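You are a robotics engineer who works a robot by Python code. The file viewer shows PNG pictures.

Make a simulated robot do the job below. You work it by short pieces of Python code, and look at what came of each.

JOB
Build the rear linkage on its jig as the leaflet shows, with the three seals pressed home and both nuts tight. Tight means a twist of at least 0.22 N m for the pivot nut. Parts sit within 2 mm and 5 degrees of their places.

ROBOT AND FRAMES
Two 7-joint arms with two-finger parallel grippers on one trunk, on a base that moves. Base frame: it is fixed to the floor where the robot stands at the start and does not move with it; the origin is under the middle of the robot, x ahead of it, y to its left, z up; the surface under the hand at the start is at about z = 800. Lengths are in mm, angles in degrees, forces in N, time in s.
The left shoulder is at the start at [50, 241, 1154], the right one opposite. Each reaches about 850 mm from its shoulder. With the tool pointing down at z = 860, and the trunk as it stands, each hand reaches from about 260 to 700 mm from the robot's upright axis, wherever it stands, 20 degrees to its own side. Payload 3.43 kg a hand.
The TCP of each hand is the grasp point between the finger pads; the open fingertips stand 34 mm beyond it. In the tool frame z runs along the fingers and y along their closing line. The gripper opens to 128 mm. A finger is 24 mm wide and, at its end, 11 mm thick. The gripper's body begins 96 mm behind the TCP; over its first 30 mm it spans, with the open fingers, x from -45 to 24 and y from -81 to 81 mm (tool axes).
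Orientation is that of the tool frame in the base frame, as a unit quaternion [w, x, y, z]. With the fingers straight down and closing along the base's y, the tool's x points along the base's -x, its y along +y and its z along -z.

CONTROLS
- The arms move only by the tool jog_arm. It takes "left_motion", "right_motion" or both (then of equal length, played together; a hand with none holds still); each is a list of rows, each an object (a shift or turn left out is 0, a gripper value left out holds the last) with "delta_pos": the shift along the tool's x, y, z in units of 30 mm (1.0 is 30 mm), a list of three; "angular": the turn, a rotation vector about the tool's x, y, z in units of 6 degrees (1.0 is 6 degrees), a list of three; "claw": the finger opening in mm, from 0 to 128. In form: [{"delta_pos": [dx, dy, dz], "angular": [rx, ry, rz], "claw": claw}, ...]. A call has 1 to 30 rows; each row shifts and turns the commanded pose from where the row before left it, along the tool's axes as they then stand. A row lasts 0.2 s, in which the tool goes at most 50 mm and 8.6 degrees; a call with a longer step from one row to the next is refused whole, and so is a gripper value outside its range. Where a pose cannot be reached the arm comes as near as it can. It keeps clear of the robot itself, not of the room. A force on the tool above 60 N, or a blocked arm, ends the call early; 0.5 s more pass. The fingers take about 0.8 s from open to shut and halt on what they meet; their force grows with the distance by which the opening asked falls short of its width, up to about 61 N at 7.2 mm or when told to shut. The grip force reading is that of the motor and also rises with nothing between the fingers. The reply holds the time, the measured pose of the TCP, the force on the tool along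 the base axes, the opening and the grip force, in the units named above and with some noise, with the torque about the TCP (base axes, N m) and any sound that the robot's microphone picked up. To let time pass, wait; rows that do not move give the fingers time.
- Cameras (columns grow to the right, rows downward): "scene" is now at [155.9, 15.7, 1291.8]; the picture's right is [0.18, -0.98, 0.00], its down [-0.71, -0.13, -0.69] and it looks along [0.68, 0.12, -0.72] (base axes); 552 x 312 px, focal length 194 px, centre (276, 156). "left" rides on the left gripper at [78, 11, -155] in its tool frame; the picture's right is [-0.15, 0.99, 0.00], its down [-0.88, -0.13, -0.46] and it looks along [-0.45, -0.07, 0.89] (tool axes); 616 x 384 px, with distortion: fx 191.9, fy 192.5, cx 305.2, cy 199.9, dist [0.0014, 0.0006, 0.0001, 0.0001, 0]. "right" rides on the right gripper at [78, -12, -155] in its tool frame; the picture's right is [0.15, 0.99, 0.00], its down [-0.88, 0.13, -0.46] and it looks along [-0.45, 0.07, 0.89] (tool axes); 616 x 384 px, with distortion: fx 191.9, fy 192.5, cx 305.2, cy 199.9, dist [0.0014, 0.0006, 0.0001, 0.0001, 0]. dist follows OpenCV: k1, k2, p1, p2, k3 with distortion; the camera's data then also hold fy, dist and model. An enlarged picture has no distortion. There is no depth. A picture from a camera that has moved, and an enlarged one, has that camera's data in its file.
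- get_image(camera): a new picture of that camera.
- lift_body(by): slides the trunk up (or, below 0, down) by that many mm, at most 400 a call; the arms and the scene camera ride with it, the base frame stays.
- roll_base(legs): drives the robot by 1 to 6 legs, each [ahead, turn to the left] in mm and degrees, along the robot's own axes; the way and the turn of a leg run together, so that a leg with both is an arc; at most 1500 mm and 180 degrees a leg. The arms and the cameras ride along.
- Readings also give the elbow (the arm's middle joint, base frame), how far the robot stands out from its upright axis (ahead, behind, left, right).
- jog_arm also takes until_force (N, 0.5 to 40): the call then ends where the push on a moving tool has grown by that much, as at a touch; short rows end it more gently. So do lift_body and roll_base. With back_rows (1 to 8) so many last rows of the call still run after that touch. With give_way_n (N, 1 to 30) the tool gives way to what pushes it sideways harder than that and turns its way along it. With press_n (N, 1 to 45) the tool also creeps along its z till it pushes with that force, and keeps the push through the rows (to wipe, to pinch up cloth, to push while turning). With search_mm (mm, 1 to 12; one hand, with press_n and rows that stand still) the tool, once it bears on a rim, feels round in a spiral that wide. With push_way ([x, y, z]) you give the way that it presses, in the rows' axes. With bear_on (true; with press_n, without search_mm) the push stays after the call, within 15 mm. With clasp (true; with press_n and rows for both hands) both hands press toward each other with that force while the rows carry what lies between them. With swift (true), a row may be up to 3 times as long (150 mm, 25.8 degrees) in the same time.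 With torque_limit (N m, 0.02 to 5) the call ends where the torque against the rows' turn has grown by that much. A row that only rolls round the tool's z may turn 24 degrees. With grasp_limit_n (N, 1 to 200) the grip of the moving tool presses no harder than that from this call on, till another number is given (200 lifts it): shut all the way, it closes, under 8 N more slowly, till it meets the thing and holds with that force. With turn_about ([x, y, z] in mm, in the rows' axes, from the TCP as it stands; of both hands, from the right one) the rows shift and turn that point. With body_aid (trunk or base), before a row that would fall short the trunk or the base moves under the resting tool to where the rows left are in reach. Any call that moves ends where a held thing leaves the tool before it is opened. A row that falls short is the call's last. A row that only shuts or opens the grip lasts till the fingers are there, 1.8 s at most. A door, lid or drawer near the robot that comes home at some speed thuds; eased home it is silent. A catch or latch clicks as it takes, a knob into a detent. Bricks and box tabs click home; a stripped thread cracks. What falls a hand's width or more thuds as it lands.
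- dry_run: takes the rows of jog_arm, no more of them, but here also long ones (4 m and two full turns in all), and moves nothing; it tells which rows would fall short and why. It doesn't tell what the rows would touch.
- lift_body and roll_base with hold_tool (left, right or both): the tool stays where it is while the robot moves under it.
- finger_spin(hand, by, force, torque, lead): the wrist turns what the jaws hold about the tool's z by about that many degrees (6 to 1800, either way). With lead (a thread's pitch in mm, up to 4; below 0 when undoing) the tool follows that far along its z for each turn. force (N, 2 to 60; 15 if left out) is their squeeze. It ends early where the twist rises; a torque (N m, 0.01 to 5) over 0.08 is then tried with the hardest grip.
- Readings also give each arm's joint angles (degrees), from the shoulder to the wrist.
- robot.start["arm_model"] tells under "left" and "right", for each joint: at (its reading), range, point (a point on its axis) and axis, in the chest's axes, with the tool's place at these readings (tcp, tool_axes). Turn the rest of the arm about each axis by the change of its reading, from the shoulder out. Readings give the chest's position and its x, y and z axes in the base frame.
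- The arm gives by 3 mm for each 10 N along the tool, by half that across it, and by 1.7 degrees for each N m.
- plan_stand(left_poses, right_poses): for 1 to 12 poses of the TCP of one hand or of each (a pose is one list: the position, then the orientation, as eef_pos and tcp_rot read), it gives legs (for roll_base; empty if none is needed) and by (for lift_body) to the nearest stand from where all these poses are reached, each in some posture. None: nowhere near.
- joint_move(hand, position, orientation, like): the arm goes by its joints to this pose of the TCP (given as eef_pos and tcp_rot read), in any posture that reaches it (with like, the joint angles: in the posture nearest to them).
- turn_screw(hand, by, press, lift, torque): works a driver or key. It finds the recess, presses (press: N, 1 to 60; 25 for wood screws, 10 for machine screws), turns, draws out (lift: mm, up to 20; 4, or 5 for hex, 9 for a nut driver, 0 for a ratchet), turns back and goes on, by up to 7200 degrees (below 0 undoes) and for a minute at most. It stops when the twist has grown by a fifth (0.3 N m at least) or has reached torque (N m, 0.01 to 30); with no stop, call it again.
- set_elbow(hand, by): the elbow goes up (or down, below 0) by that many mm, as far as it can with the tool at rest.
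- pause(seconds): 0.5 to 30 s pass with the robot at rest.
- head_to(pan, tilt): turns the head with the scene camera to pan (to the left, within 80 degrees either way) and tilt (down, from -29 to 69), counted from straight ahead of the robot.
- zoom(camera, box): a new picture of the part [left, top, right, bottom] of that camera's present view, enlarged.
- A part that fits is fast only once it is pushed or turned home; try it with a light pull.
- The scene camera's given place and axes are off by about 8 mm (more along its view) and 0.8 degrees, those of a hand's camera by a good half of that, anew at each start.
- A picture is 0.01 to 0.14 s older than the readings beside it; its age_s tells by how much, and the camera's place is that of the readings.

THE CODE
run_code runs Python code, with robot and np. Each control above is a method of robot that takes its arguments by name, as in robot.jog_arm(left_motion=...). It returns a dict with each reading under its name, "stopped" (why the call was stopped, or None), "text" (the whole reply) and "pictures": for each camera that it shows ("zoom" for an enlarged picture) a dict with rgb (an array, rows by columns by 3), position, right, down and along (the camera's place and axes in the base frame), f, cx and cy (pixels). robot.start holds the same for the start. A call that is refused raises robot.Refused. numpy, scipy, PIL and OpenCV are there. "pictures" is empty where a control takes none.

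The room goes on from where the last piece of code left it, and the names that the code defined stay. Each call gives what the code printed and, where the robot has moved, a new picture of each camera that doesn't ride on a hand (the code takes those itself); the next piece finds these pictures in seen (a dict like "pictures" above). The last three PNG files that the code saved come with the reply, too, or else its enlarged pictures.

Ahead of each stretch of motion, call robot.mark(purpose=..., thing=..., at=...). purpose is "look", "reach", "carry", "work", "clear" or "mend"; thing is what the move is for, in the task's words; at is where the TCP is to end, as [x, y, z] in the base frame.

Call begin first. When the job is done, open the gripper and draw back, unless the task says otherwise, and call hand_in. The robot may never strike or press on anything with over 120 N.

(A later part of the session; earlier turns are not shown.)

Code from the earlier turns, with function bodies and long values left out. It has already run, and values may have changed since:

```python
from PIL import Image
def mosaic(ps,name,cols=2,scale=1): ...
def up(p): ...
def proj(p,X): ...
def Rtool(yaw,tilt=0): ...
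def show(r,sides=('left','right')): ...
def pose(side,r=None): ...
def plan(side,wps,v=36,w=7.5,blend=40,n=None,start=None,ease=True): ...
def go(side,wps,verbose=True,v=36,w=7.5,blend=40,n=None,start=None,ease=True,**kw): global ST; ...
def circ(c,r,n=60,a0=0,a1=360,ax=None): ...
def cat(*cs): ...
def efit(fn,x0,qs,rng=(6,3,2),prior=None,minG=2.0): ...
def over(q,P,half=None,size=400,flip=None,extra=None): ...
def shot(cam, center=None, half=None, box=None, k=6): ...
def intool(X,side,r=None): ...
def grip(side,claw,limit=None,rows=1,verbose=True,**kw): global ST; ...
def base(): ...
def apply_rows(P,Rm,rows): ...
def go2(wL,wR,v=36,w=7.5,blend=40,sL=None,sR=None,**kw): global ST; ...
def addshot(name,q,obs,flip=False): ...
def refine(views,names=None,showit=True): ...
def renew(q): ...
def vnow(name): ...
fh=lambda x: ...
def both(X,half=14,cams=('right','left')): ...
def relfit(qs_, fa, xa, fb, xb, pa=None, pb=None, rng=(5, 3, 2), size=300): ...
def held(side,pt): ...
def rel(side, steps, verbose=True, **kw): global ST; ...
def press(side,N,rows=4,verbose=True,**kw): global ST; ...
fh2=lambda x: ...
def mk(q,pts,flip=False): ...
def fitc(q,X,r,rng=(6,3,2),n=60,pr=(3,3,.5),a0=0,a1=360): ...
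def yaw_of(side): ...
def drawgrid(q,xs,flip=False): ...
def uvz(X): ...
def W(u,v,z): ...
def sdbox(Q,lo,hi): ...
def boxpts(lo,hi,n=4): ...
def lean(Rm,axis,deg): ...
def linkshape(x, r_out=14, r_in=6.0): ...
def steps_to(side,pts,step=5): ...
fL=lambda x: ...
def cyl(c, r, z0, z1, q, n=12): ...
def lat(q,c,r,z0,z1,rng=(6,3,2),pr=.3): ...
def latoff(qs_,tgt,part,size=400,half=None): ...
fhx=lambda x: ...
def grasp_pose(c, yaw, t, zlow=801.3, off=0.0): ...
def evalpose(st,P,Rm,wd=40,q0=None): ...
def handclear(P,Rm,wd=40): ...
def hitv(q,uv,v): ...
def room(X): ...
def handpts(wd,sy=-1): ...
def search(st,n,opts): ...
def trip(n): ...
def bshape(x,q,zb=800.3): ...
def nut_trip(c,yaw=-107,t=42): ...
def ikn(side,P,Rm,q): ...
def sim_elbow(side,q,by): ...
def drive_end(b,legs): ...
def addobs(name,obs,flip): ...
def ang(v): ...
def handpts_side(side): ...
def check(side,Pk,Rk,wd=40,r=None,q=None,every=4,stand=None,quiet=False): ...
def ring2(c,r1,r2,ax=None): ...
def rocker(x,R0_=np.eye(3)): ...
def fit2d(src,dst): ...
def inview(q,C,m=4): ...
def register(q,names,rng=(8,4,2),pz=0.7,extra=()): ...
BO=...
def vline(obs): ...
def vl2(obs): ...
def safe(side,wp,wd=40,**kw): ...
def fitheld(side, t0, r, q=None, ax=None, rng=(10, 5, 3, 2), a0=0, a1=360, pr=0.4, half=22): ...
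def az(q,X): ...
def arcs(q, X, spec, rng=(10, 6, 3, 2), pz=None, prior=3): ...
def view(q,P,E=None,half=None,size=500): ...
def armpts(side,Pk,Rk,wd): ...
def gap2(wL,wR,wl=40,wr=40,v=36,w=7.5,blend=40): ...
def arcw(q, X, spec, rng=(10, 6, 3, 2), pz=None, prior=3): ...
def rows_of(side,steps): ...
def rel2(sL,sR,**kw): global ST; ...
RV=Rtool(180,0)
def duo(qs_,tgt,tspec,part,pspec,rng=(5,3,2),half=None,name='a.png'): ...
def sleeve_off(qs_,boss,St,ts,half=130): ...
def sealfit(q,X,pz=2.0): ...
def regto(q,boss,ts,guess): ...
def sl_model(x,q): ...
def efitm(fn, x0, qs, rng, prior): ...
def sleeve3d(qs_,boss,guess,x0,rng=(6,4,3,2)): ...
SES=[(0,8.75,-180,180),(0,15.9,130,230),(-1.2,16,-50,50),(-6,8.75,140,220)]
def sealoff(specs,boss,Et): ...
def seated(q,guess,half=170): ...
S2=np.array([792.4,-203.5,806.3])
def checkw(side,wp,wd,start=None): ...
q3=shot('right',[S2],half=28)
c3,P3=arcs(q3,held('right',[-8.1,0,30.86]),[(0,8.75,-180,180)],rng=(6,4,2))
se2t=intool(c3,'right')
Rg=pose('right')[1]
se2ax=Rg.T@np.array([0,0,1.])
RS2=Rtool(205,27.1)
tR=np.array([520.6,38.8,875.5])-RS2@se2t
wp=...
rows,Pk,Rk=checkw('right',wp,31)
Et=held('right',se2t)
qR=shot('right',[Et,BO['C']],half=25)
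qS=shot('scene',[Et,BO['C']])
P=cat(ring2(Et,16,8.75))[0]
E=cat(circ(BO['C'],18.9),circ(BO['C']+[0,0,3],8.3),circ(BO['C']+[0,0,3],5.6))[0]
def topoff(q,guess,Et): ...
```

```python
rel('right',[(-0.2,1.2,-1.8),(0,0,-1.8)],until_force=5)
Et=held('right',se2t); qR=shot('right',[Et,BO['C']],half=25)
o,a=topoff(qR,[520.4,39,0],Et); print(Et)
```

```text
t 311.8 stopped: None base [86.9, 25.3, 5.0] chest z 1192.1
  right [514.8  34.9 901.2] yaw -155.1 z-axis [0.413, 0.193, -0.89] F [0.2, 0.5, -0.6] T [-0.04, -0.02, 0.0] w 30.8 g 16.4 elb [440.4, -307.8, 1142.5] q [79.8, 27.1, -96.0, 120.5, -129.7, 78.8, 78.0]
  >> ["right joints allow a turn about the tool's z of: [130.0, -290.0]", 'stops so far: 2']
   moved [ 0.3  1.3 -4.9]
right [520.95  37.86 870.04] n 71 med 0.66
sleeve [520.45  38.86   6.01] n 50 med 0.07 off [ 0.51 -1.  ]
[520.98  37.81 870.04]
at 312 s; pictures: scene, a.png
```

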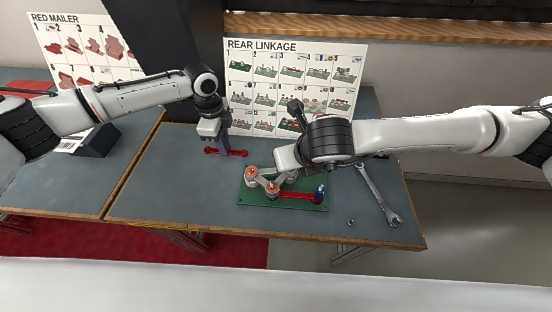

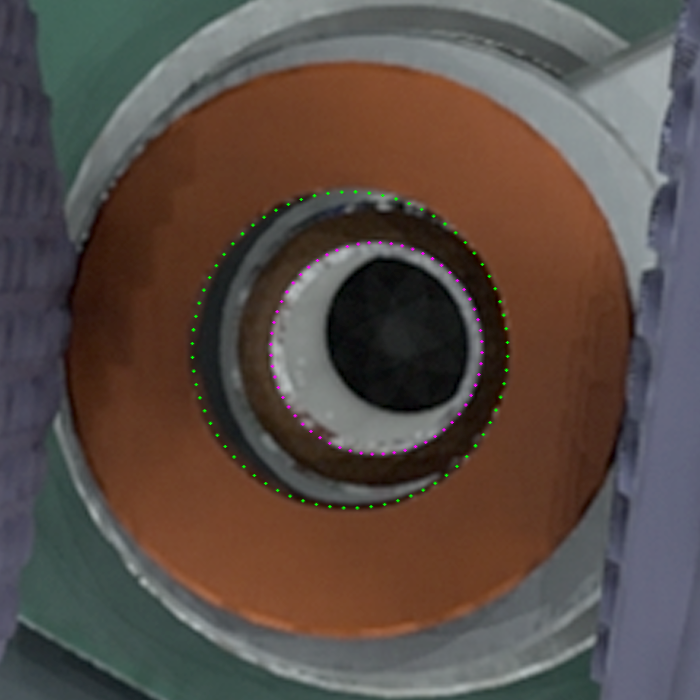

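```python
rel('right',[(-0.5,1.0,0)])
Et=held('right',se2t); qR=shot('right',[Et,BO['C']],half=25)
o,a=topoff(qR,[*(Et[:2]+[-.2,.4]),0],Et); print(Et)
if np.linalg.norm(o)<0.65:
    rel('right',[(-o[0]*.7,-o[1]*.7,-0.8),(0,0,-1.2),(0,0,-1.2),(0,0,-1.2),(0,0,-1.2),(0,0,-1.2),(0,0,-1.2)],until_force=5)
    Et=held('right',se2t); qR=shot('right',[Et,BO['C']],half=25); o,a=topoff(qR,Et,Et); print(Et)
```

```text
t 312.2 stopped: None base [86.9, 25.3, 5.0] chest z 1192.0
  right [513.3  35.3 902.6] yaw -155.1 z-axis [0.412, 0.193, -0.891] F [0.3, -0.4, 0.6] T [-0.01, 0.0, 0.04] w 30.8 g 16.1 elb [445.9, -308.8, 1140.7] q [79.7, 26.9, -96.0, 120.5, -129.8, 79.0, 78.2]
  >> ["right joints allow a turn about the tool's z of: [130.0, -290.0]", 'stops so far: 2']
   moved [-1.5  0.4  1.4]
right [519.29  38.15 871.43] n 67 med 0.59
sleeve [519.93  38.93   5.74] n 47 med 0.45 off [-0.65 -0.78]
[519.42  38.2  871.43]
at 312 s; pictures: scene, a.png
```

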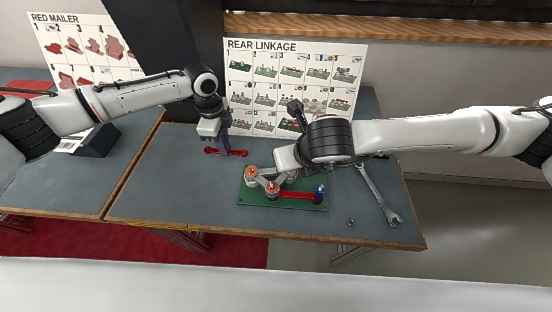

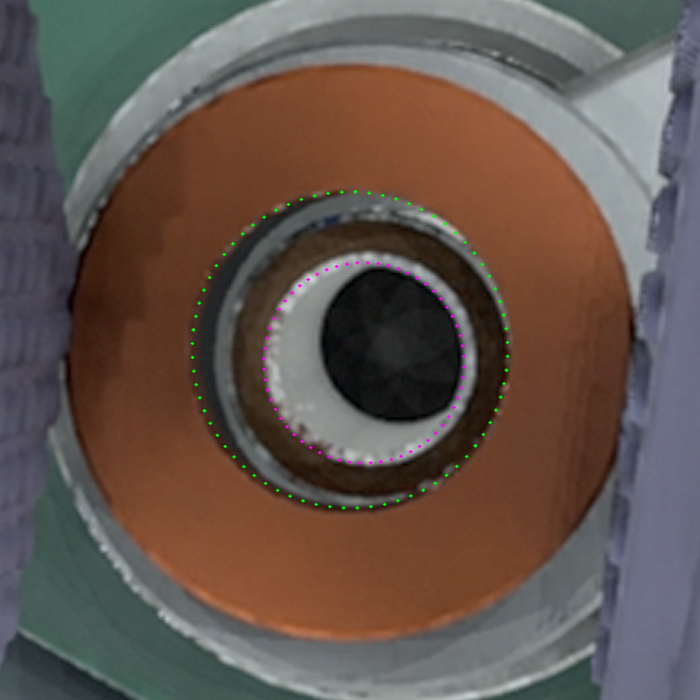

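```python
rel('right',[(0.3,0.9,0),(0,0,-0.8),(0,0,-1.2),(0,0,-1.2),(0,0,-1.2),(0,0,-1.2),(0,0,-1.2),(0,0,-1.2)],until_force=4)
Et=held('right',se2t); qR=shot('right',[Et,BO['C']],half=25); o,a=topoff(qR,Et,Et); print(Et)
qS=shot('scene',[Et,BO['C']]); mosaic([view(qS,[BO['C']],None,70,600)],'b.png',1)
```

```text
t 313.9 stopped: stopped in row 6 (right hand): the force on the tool changed by as much as was asked; the commanded pose now lies on the row's line, as far along as the tool got base [86.9, 25.3, 5.0] chest z 1192.0
  right [514.7  36.3 900.5] yaw -155.1 z-axis [0.412, 0.193, -0.891] F [0.2, 0.0, -0.1] T [-0.02, 0.01, 0.02] w 30.8 g 15.9 elb [446.0, -303.0, 1139.2] q [79.6, 26.5, -96.0, 120.1, -129.9, 79.0, 78.1]
  >> ["right joints allow a turn about the tool's z of: [130.0, -290.0]", 'stops so far: 2', "stopped in row 6 (right hand): the force on the tool changed by as much as was asked; the commanded pose now lies on the row's line, as far along as the tool got"]
   moved [ 1.4  1.  -2.1]
right [520.45  39.22 869.33] n 65 med 0.44
sleeve [520.97  38.39   5.72] n 49 med 0.56 off [-0.52  0.83]
[520.82  39.2  869.33]
at 314 s; pictures: scene, a.png, b.png
```

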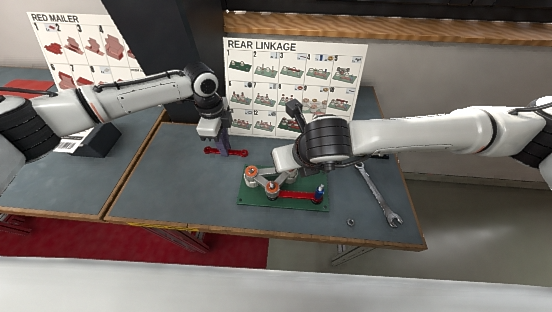

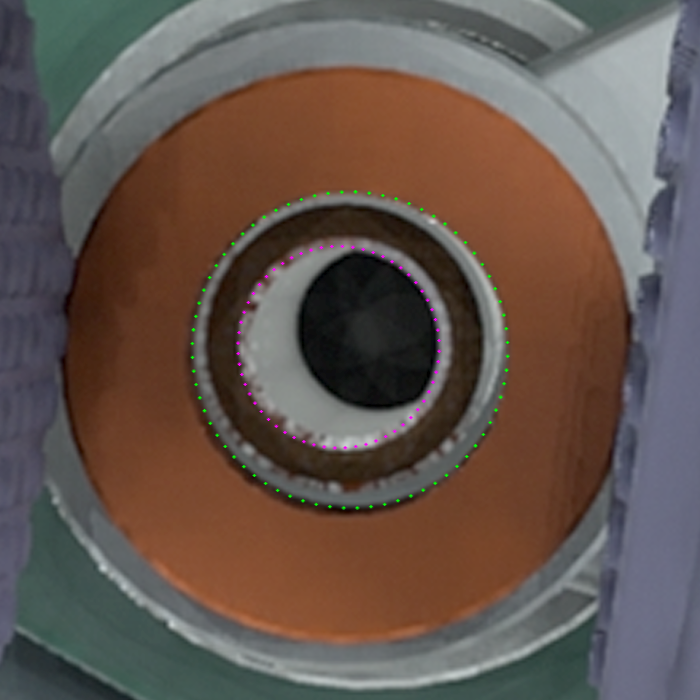

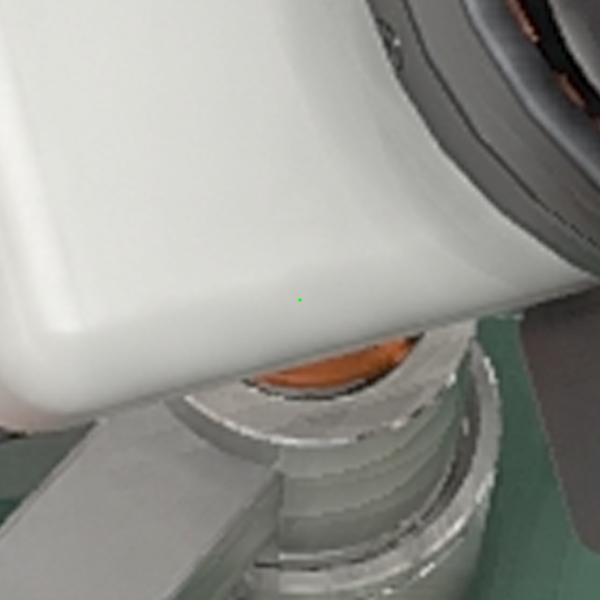

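```python
qs_=regto(qS,BO['C'],[(0,18.8,-50,75)],BO['C']+[0,-1.2,0])
a=az(qs_,BO['C'])
ims=[]
P=cat(circ(BO['C'],14,30,a-60,a+60),circ(BO['C'],13.1,30,a-60,a+60))[0]
E=cat(circ(BO['C']+[0,0,3],12.7,30,a-60,a+60))[0]
ims.append(view(qs_,P,E,40,700)); 
im=over(qs_,P,half=40,size=700); 
uv=proj(qs_,P); c=(uv.min(0)+uv.max(0))/2
ims.append(view(qs_,P[[14]]*0+P.mean(0),None,40,700))
mosaic(ims,'a.png')
# scale of the boss in the hand picture
x=efit(lambda x:cat(circ([x[0],x[1],x[2]],18.85,30,170,250),circ([x[0],x[1],x[2]],18.85,30,-10,50)),[520.7,38.8,861.5],[qR],rng=(6,3,2),prior=[3,3,5]); print(x,efit.info)
y=efit(lambda x:cat(circ([x[0],x[1],x[2]],15.9,30,160,250),circ([x[0],x[1],x[2]],15.9,30,-20,70)),list(Et),[qR],rng=(6,3,2),prior=[3,3,5]); print(y,efit.info)
mosaic([view(qR,cat(circ(y,15.9,30,160,250),circ(y,15.9,30,-20,70))[0],cat(circ(x,18.85,30,170,250),circ(x,18.85,30,-10,50))[0],125,900)],'b.png',1)
```

```text
scene az 179 [520.99  39.36 861.29] n 25 med 0.19
[520.89  39.1  864.27] n 56 med 0.39
[520.75  39.2  870.07] n 60 med 0.02
at 314 s; pictures: a.png, b.png
```

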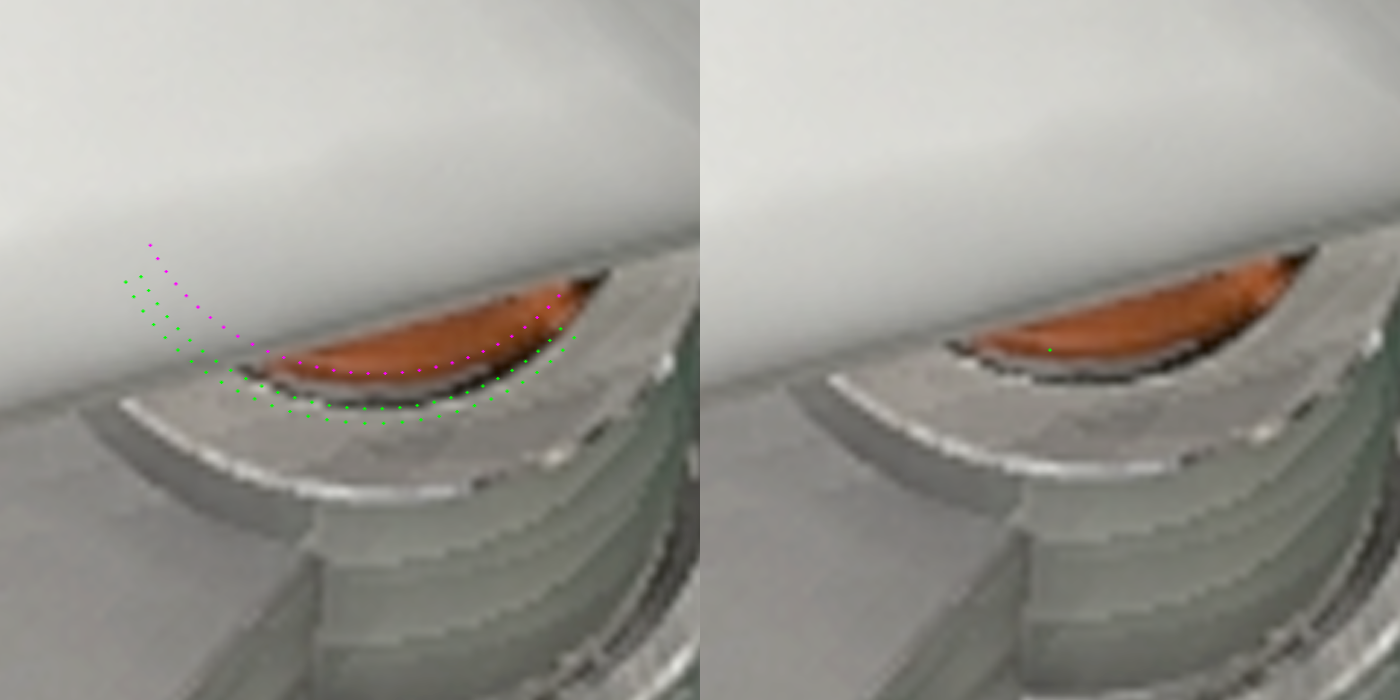

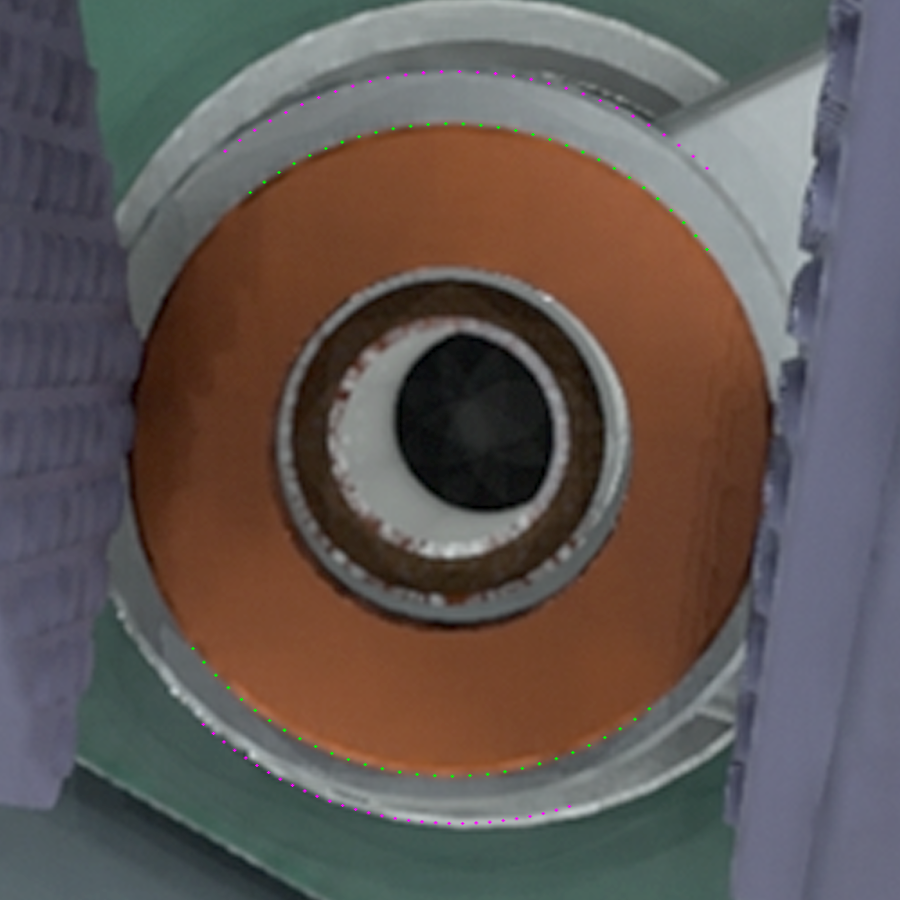

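```python
rel('right',[(-0.1,-0.45,-0.3),(0,0,-0.8),(0,0,-1.0),(0,0,-1.0),(0,0,-1.0),(0,0,-1.0),(0,0,-1.0)],until_force=7)
Et=held('right',se2t); qR=shot('right',[Et,BO['C']],half=25); print(Et)
qS=shot('scene',[Et,BO['C']]); qs_=regto(qS,BO['C'],[(0,18.8,-50,75)],BO['C']+[0,-1.2,0]); a=az(qs_,BO['C'])
P=cat(circ(BO['C'],14,30,a-60,a+60))[0]; E=cat(circ(BO['C']+[0,0,3],16,30,a-60,a+60))[0]
mosaic([view(qR,[Et],None,125,700),view(qs_,P,E,40,700)],'a.png')
```

```text
t 315.9 stopped: stopped in row 7 (right hand): the force on the tool changed by as much as was asked; the commanded pose now lies on the row's line, as far along as the tool got base [86.9, 25.3, 5.0] chest z 1192.0
  right [513.9  36.9 898.6] yaw -155.2 z-axis [0.415, 0.195, -0.889] F [1.1, -0.1, 0.0] T [-0.01, -0.02, 0.0] w 30.8 g 15.8 elb [446.8, -310.5, 1139.2] q [79.2, 26.7, -96.2, 120.3, -130.7, 78.9, 78.3]
  >> ["right joints allow a turn about the tool's z of: [130.0, -290.0]", 'stops so far: 2', "stopped in row 7 (right hand): the force on the tool changed by as much as was asked; the commanded pose now lies on the row's line, as far along as the tool got"]
   moved [-0.8  0.6 -1.9]
[520.13  39.89 867.46]
scene az 179 [521.18  39.51 861.29] n 23 med 0.29
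at 316 s; pictures: scene, a.png
```

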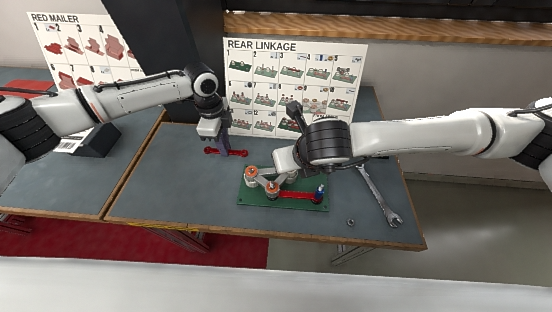

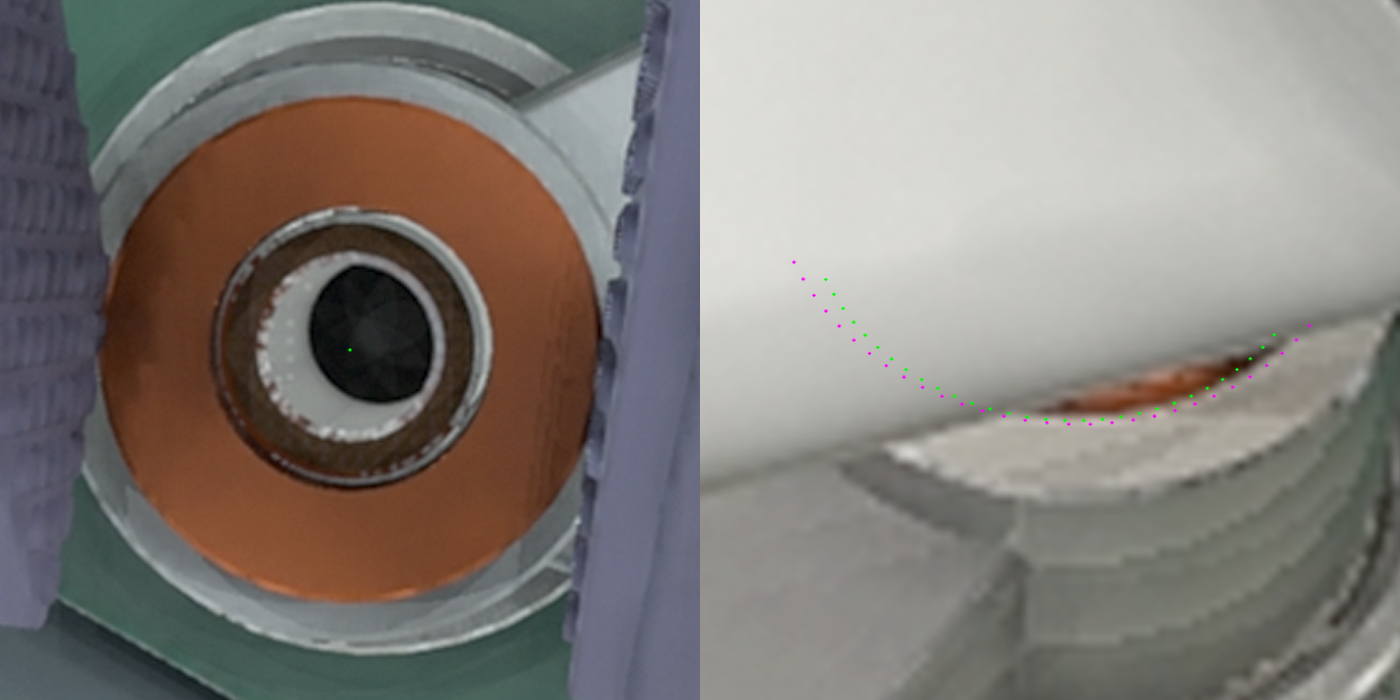

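```python
robot.mark(purpose='work',thing='seal',at=[520.4,39.5,899])
grip('right',37,verbose=False)
P0,R0=pose('right'); R1=Rtool(190,0)
wp=[(P0+[0,0,9.5],R0,None,10),([520.3,39.3,905.5],R1,None)]
rows,Pk,Rk=plan('right',wp,blend=6)
for k,(p,Rm) in enumerate(zip(Pk,Rk)): print(np.round(p,1),np.round(p+Rm@np.array([-11.6,0,34]),1))
rows[3]['claw']=21.
ST=robot.jog_arm(right_motion=rows); show(ST,('right',))
qR=shot('right',[Et,BO['C']],half=25); qS=shot('scene',[Et,BO['C']])
c,P=arcs(qR,[520.5,39.5,866.6],SES[:3],rng=(12,8,5,3,2)); t=intool(c,'right'); print(t)
mosaic([view(qR,P,None,170,600),view(qS,P,None,80,600)],'a.png')
```

```text
[513.8  36.9 903. ] [518.5  39.2 867.5]
[515.   37.3 907.1] [517.9  38.9 871.3]
[516.   37.7 907.1] [515.4  38.1 871.2]
[517.4  38.2 906.6] [513.2  37.6 870.9]
[518.8  38.8 906.1] [511.1  37.3 871. ]
[519.8  39.1 905.7] [509.6  37.3 871.3]
[520.3  39.3 905.5] [508.9  37.3 871.5]
t 318.3 stopped: None base [86.9, 25.3, 5.0] chest z 1192.0
  right [519.3  39.1 905.1] yaw -170.2 z-axis [0.003, -0.006, -1.0] F [0.3, 0.5, 0.3] T [-0.01, 0.0, 0.02] w 22.0 g 0.1 elb [460.4, -257.1, 1145.2] q [80.5, 16.8, -87.9, 94.6, -99.1, 90.3, 72.6]
  >> ["right joints allow a turn about the tool's z of: [100.0, -240.0]", 'stops so far: 2']
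right az 21 [520.44  38.65 866.6 ] n 100 med 0.57
[ 0.99  0.4  38.5 ]
at 318 s; pictures: scene, a.png
```

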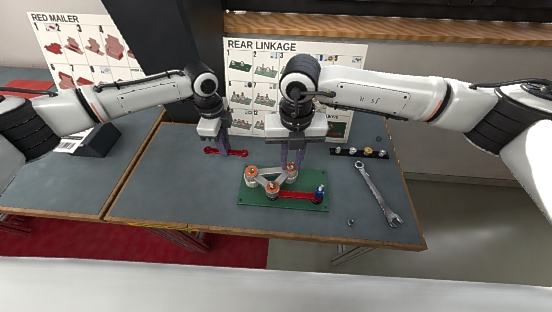

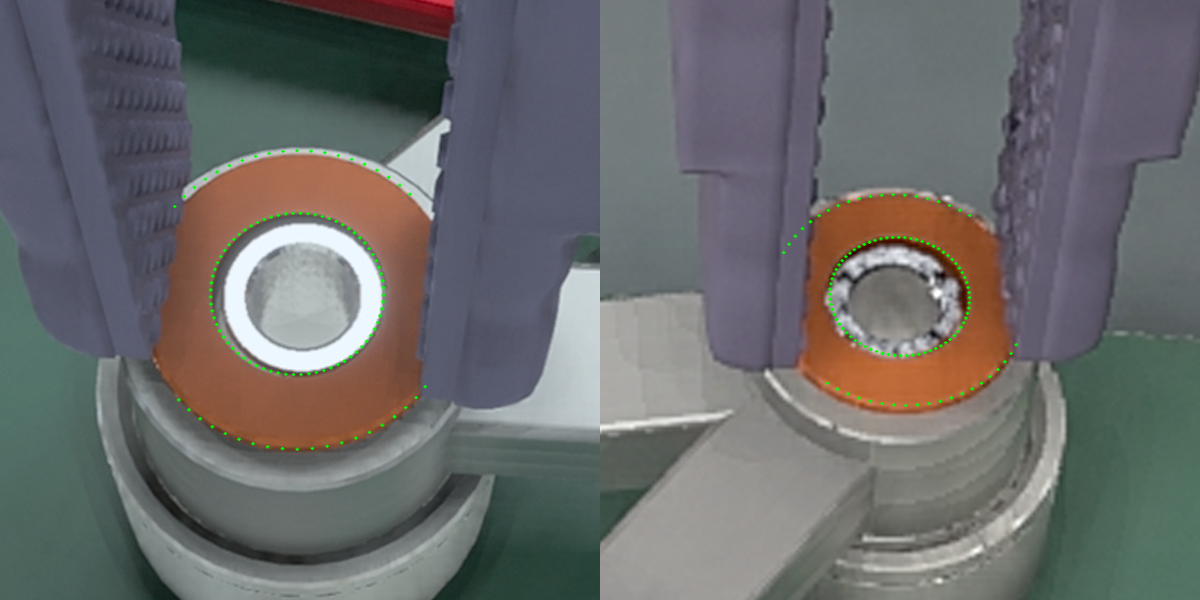

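```python
press('right',38,rows=8)
qR=shot('right',[Et,BO['C']],half=25); qS=shot('scene',[BO['A'],BO['B'],BO['C']])
mosaic([view(qR,[BO['C']],None,170,624),np.asarray(Image.fromarray(qS['rgb']).resize((1104,624),Image.LANCZOS))],'a.png')
```

```text
t 320.0 stopped: None base [86.9, 25.3, 5.0] chest z 1193.2
  right [519.6  39.3 900.7] yaw -170.1 z-axis [0.008, 0.001, -1.0] F [-5.2, -4.5, 36.7] T [-0.28, 0.12, -0.06] w 22.7 g 11.7 elb [459.3, -253.9, 1142.0] q [79.8, 16.9, -88.2, 94.2, -100.0, 89.4, 72.0]
  >> ["right joints allow a turn about the tool's z of: [100.0, -240.0]", 'heard: snap', 'stops so far: 2']
   moved [ 0.3  0.2 -4.4]
at 320 s; pictures: scene
```

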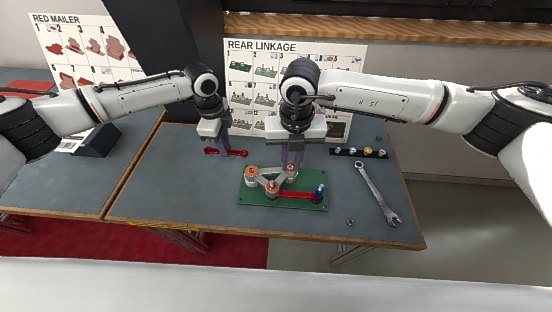

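```python
qR=shot('right',[Et,BO['C']],half=25); qS=shot('scene',[BO['A'],BO['B'],BO['C']])
mosaic([view(qR,[BO['C']],None,170,624),np.asarray(Image.fromarray(qS['rgb']).resize((1104,624),Image.LANCZOS))],'c.png',1)
GW=np.array([647.2,-209.4,823.6]); P0,R0=pose('right'); st=(P0-[0,0,18],R0); RG=Rtool(190,0)
wp=[([521,38,930],None,None,25),([625,-180,915],RG,37),([647.2,-209.4,885],RG,None),([647.2,-209.4,854.5],RG,None,14)]
rows,Pk,Rk=checkw('right',wp,37,st); print(np.round(Pk))
```

```text
near: {('fing', 'bench'): (24.5, 13)} q [ 76.  42. -87.  77. -98.  82.  30.]
  dry: every row is in reach 14
[[ 520.   39.  894.]
 [ 521.   37.  917.]
 [ 532.   15.  928.]
 [ 547.  -16.  926.]
 [ 561.  -46.  924.]
 [ 575.  -76.  922.]
 [ 590. -106.  920.]
 [ 604. -137.  918.]
 [ 619. -167.  916.]
 [ 635. -193.  902.]
 [ 646. -208.  881.]
 [ 647. -209.  868.]
 [ 647. -209.  859.]
 [ 647. -209.  854.]]
at 320 s; pictures: scene, c.png
```

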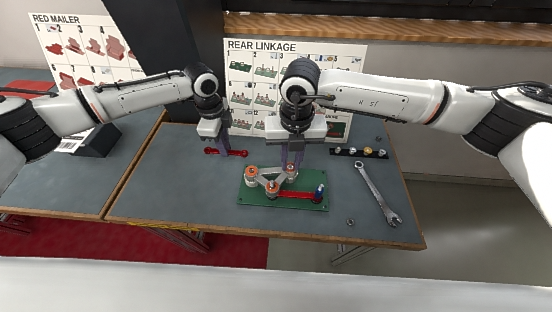

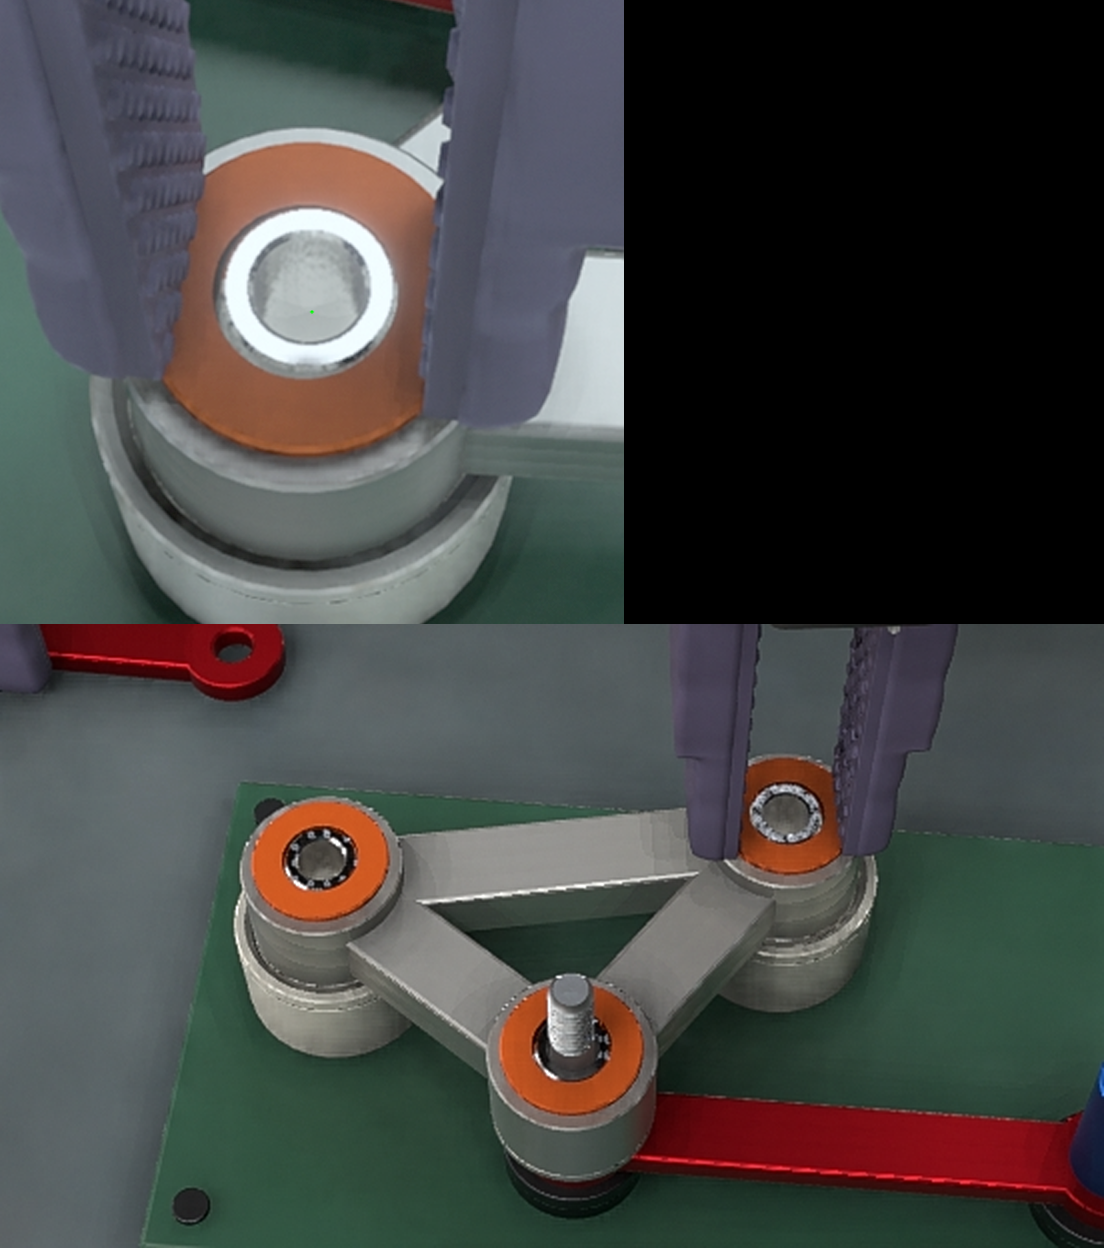

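```python
wp=[([521,38,932],None,None,25),([625,-180,918],RG,35),([647.2,-209.4,888],RG,None),([647.2,-209.4,860],RG,None,14)]
robot.mark(purpose='reach',thing='gold washer',at=[647.2,-209.4,853])
go('right',wp,start=st)
q3=shot('right',[GW],half=28); qS=shot('scene',[GW],half=20)
GS=[(0,5.6,-180,180),(0,12.2,110,250),(-4.2,12.5,-60,60)]
c3,P3=arcs(q3,GW,GS,rng=(14,8,4,2)); print(intool(c3,'right'))
qB=shot('right',[BO['B'],BO['C']],half=12); qA=shot('right',[BO['A']],half=12)
mosaic([view(q3,P3,None,170,500),qS],'a.png'); Image.fromarray(up(qB)).save('b.png'); Image.fromarray(up(qA)).save('c.png')
```

```text
t 323.3 stopped: None base [86.9, 25.3, 5.0] chest z 1193.0
  right [ 647.6 -211.2  856.7] yaw -169.9 z-axis [-0.01, -0.001, -1.0] F [-0.2, -0.3, -0.1] T [0.0, 0.01, 0.0] w 35.1 g 0.2 elb [408.0, -382.4, 1135.1] q [75.8, 42.6, -85.8, 76.9, -98.7, 82.8, 29.3]
  >> ["right joints allow a turn about the tool's z of: [140.0, -200.0]", 'stops so far: 2']
   err [ 0.4 -1.8 -3.3] [-0.05  0.57  0.1 ]
right az 19 [ 648.15 -210.03  823.6 ] n 123 med 0.56
[ 1.08 -1.03 33.09]
at 323 s; pictures: scene, a.png, b.png, c.png
```

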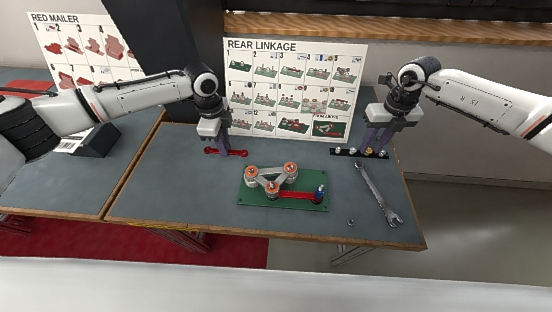

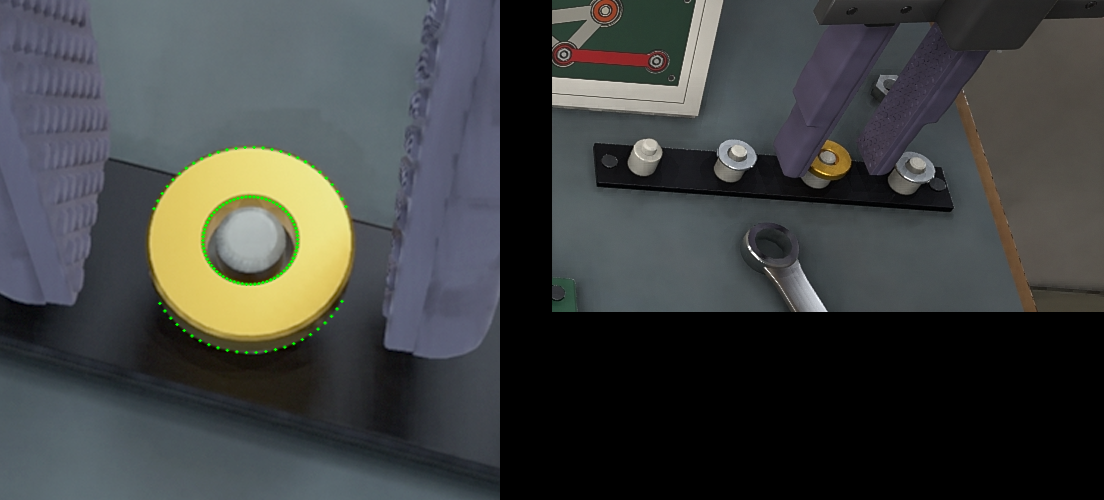

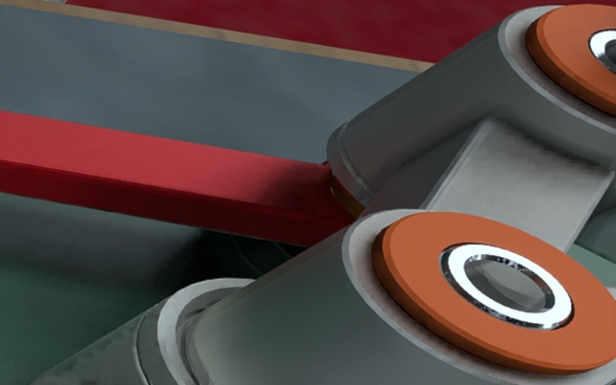

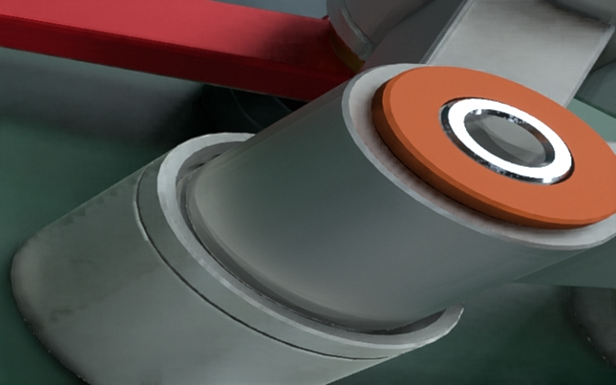

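```python
rel('right',[(0.3,0.6,-2),(0,0,-2.2)],until_force=5)
q3=shot('right',[GW],half=28); c3,P3=arcs(q3,c3,GS,rng=(10,6,4,2),pz=1.5); print(intool(c3,'right'))
mosaic([view(q3,P3,None,170,500)],'a.png',1)
```

```text
t 324.0 stopped: None base [86.9, 25.3, 5.0] chest z 1193.0
  right [ 649.3 -209.9  850.8] yaw -169.9 z-axis [-0.01, 0.001, -1.0] F [0.2, 0.0, 0.0] T [-0.01, 0.01, 0.02] w 35.1 g 0.0 elb [405.7, -384.9, 1134.7] q [75.5, 42.2, -85.9, 76.4, -98.8, 82.4, 29.2]
  >> ["right joints allow a turn about the tool's z of: [140.0, -200.0]", 'stops so far: 2']
   moved [ 1.7  1.3 -5.9]
right az 20 [ 644.26 -210.68  811.79] n 92 med 0.46
[-4.72 -0.   39.06]
at 324 s; pictures: scene, a.png
```

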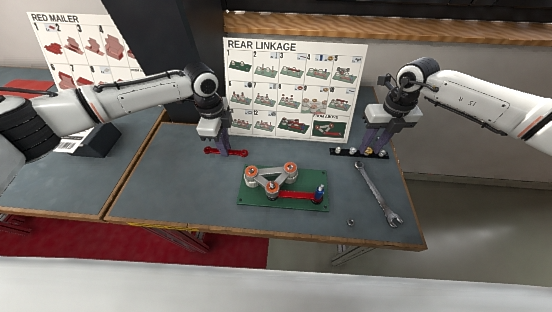

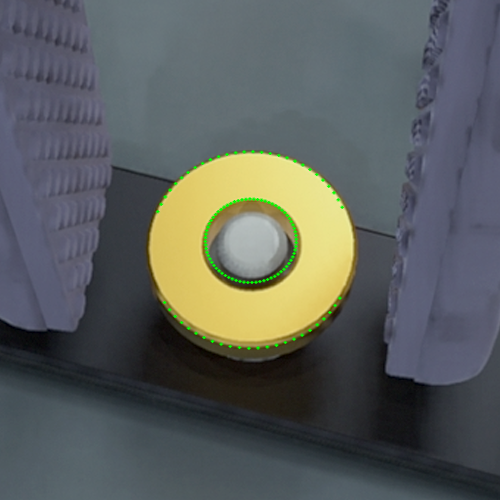

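```python
grip('right',0,20)
q3=shot('right',[GW],half=28); X=held('right',[0,0,28.3])
GS=[(0,5.7,-180,180),(0,12.2,130,230),(-4.2,12.5,-50,50)]
c3,P3=arcs(q3,X,GS,rng=(10,6,4,2)); gwt=intool(c3,'right'); print(gwt); im0=view(q3,P3,None,170,500)
tR=np.array([453.3,80.3,892+4.7+6])-RV@gwt; print(tR)
P0=pose('right')[0]
wp=[(P0+[0,0,35],None,None,16),([560,-80,945],RV,None),(tR+[8,-12,22],RV,None),(tR,RV,None,14)]
rows,Pk,Rk=checkw('right',wp,25); print(np.round(Pk[:4],1))
robot.mark(purpose='carry',thing='gold washer',at=tR.round(1).tolist())
go('right',wp)
Et=held('right',gwt); qR=shot('right',[Et,BO['B']],half=25); qS=shot('scene',[Et,BO['B']])
E=cat(circ(BO['B'],18.9),circ([453.6,80.8,892],3.8))[0]; P=ring2(Et,12.3,5.6)[0]
mosaic([im0,view(qR,P,E,170),view(qS,P,E,100)],'a.png',3)
```

```text
t 325.6 stopped: None base [86.9, 25.3, 5.0] chest z 1193.0
  right [ 649.3 -209.8  850.8] yaw -169.9 z-axis [-0.01, -0.001, -1.0] F [-0.4, -0.1, 0.7] T [-0.02, -0.01, -0.01] w 23.9 g 16.5 elb [405.7, -384.9, 1134.7] q [75.5, 42.2, -85.9, 76.4, -98.8, 82.4, 29.3]
  >> ["right joints allow a turn about the tool's z of: [140.0, -200.0]", 'stops so far: 2']
right az 20 [ 649.26 -209.66  822.5 ] n 109 med 0.53
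[ 0.26 -0.12 28.3 ]
[453.04  80.18 931.  ]
  near: {('fing', 'bench'): (28.0, 0)} q [ 82.  10. -86. 102. -98.  94.  96.]
  dry: every row is in reach 16
[[ 649.3 -209.8  858.2]
 [ 649.2 -209.7  872.9]
 [ 643.8 -201.8  888.9]
 [ 626.3 -176.4  901. ]]
t 329.1 stopped: None base [86.9, 25.3, 5.0] chest z 1191.4
  right [450.9  82.4 933. ] yaw 179.9 z-axis [0.002, -0.0, -1.0] F [-0.3, -0.2, -0.1] T [-0.01, 0.01, 0.02] w 23.9 g 15.9 elb [464.9, -214.8, 1151.8] q [82.5, 10.1, -86.4, 102.2, -96.9, 93.6, 96.5]
  >> ["right joints allow a turn about the tool's z of: [80.0, -260.0]", 'stops so far: 2']
   err [-2.14  2.22  2.  ] [-0.   -0.11 -0.11]
at 329 s; pictures: scene, a.png
```

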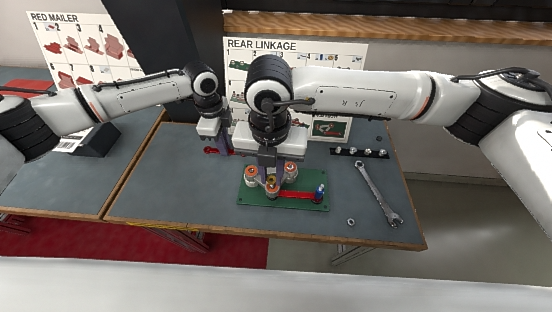

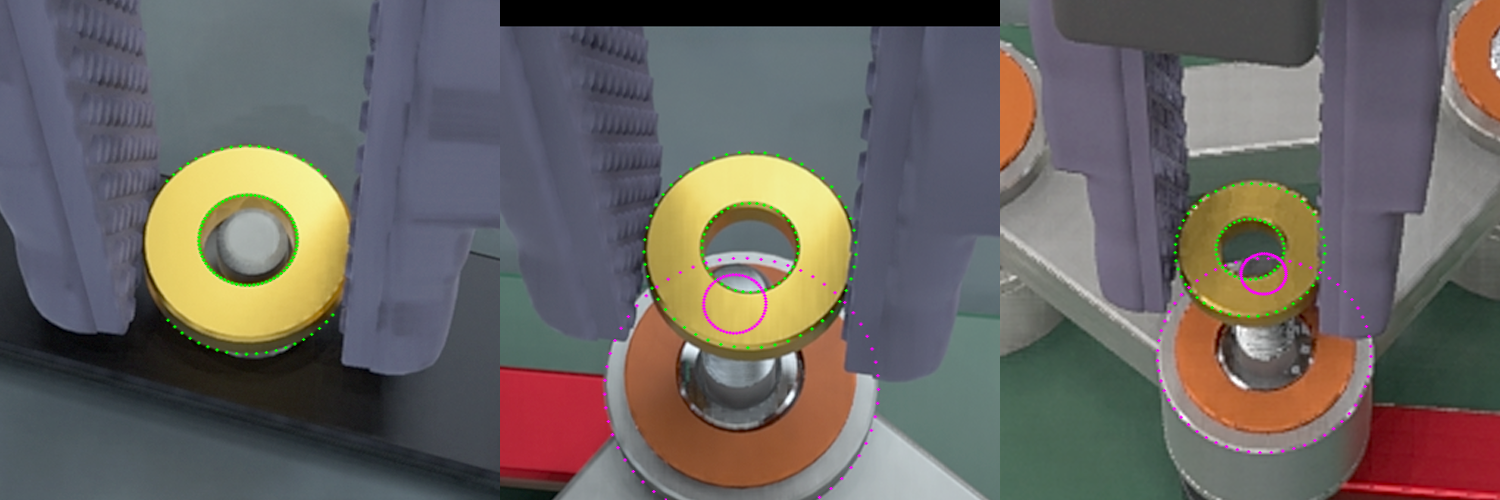

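```python
SB=np.array([453.4,80.2,864.3])
SBS=[(0,8.7,-80,80),(-1.5,16,-70,70),(-2.8,18.8,-70,70)]
o=sealoff([(qR,[-1,0,0],SBS,GS),(qS,[-0.3,0,0],SBS,GS)],SB,Et)
for q in (qR,qS):
    ca,_=arcs(q,SB,SBS,rng=(7,5,3,2)); cc,nn,r,Pb=lat(q,ca,5,874,882); print('bolt lateral',cc-ca[:2],r)
```

```text
right az 12 [452.71  80.89 864.3 ] n 84 med 0.33
right az 10 [451.19  82.51 904.7 ] n 112 med 0.52
   [-1.51  1.62 40.4 ]
scene az -170 [453.6   80.94 864.3 ] n 83 med 0.16
scene az -170 [451.6   82.15 904.7 ] n 109 med 0.29
   [-2.    1.21 40.4 ]
offset (array([-1.72,  1.42, 39.83]), [0.16040304778113443, 0.16040304778113407])
right az 12 [452.71  80.88 864.3 ] n 84 med 0.46
bolt lateral [-0.02  0.1 ] 5.5617001380481925
scene az -170 [453.61  80.93 864.3 ] n 84 med 0.15
bolt lateral [-0.09  0.51] 6.047708856737114
at 329 s; pictures: a.png
```

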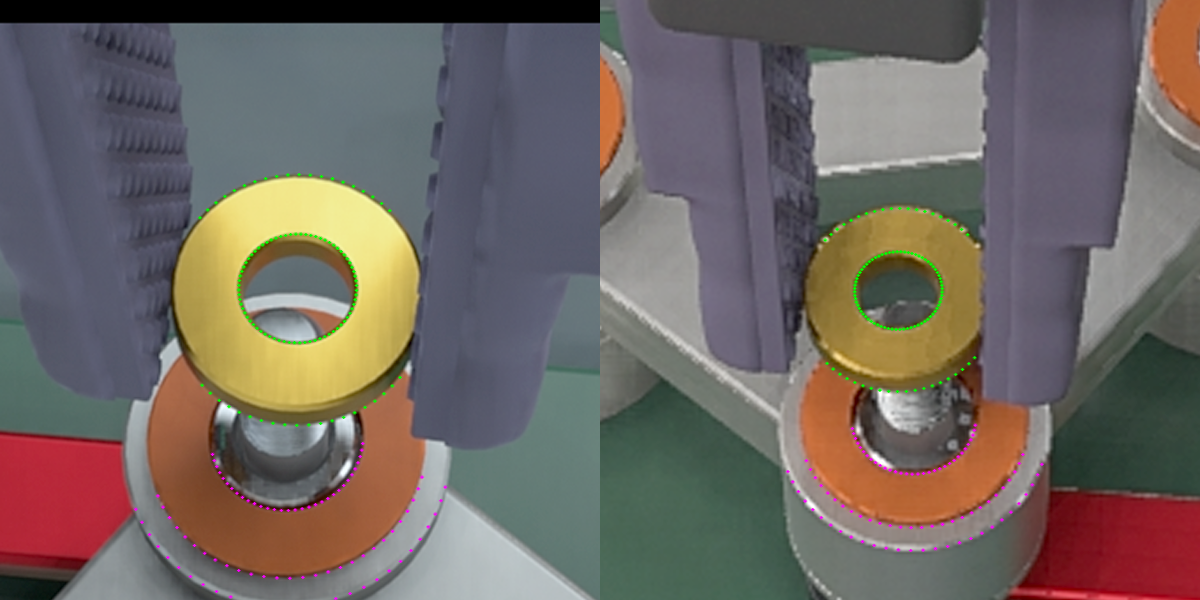

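```python
rel('right',[(1.1,-0.8,-2.5),(0,0,-2.5)],until_force=4)
Et=held('right',gwt); qR=shot('right',[Et,BO['B']],half=25); qS=shot('scene',[Et,BO['B']])
o=sealoff([(qR,[-.5,0.5,0],SBS,GS),(qS,[0,0.5,0],SBS,GS)],SB,Et)
```

```text
t 329.8 stopped: None base [86.9, 25.3, 5.0] chest z 1191.4
  right [451.8  79.8 927.1] yaw 179.9 z-axis [0.002, -0.0, -1.0] F [0.0, 0.0, -0.5] T [0.01, 0.01, 0.04] w 23.9 g 16.6 elb [461.7, -223.0, 1152.8] q [82.0, 10.5, -86.8, 102.3, -97.4, 93.2, 96.3]
  >> ["right joints allow a turn about the tool's z of: [80.0, -260.0]", 'stops so far: 2']
   moved [ 0.9 -2.6 -5.9]
right az 10 [453.15  79.99 864.3 ] n 83 med 0.66
right az 10 [452.01  79.92 898.8 ] n 112 med 0.47
   [-1.14 -0.07 34.5 ]
scene az -170 [453.59  80.85 864.3 ] n 86 med 0.16
scene az -170 [452.77  80.78 898.8 ] n 106 med 0.25
   [-0.83 -0.07 34.5 ]
offset (array([-1.  , -0.07, 34.82]), [0.0260235929979624, 0.02602359299796253])
at 330 s; pictures: scene, a.png
```

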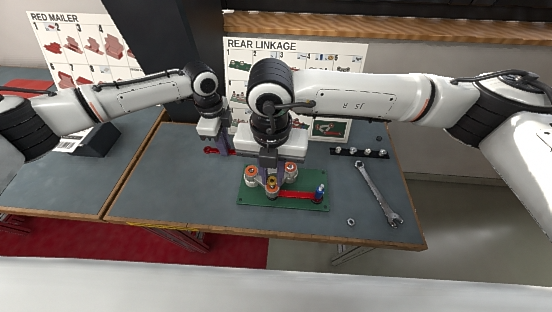

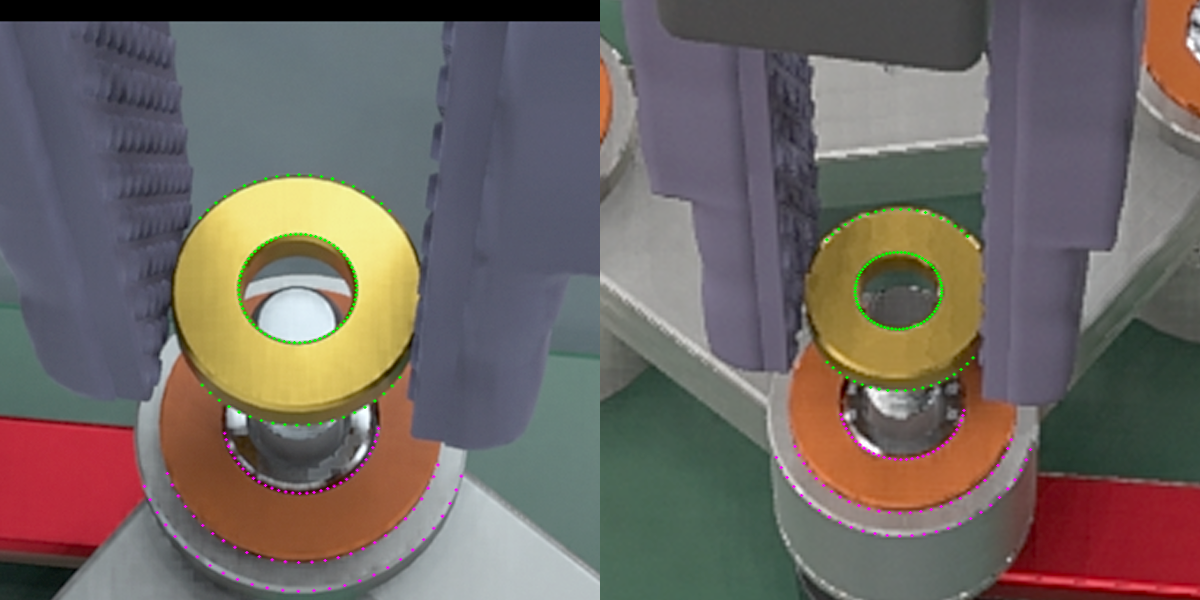

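```python
rel('right',[(0.9,0.1,-0.8),(0,0,-1.5),(0,0,-2),(0,0,-3),(0,0,-5),(0,0,-5),(0,0,-5),(0,0,-4),(0,0,-2)],until_force=6)
Et=held('right',gwt); print(Et); qR=shot('right',[Et,BO['B']],half=25); qS=shot('scene',[Et,BO['B']])
o=sealoff([(qR,[-.5,0.5,0],SBS[1:],GS[1:]),(qS,[0,0.5,0],SBS[1:],GS[1:])],SB,Et)
```

```text
t 332.1 stopped: None base [86.9, 25.3, 5.0] chest z 1191.4
  right [452.2  78.5 899.8] yaw 179.9 z-axis [0.002, 0.002, -1.0] F [-1.0, 1.1, 0.5] T [0.04, 0.0, 0.03] w 23.9 g 16.6 elb [461.6, -223.6, 1133.7] q [79.5, 10.7, -89.4, 101.7, -100.6, 90.7, 95.8]
  >> ["right joints allow a turn about the tool's z of: [80.0, -260.0]", 'stops so far: 2']
   moved [  0.4  -1.3 -27.3]
[452.52  78.68 871.5 ]
right az 9 [453.09  79.54 864.3 ] n 47 med 0.54
right az 10 [452.38  78.66 871.5 ] n 34 med 0.02
   [-0.7  -0.88  7.2 ]
scene az -170 [453.31  80.66 864.3 ] n 53 med 0.22
scene az -171 [453.6   80.37 871.5 ] n 34 med 0.32
   [ 0.29 -0.3   7.2 ]
offset (array([-0.25, -0.59,  8.37]), [0.20034997358386847, 0.20034997358386827])
at 332 s; pictures: scene, a.png
```

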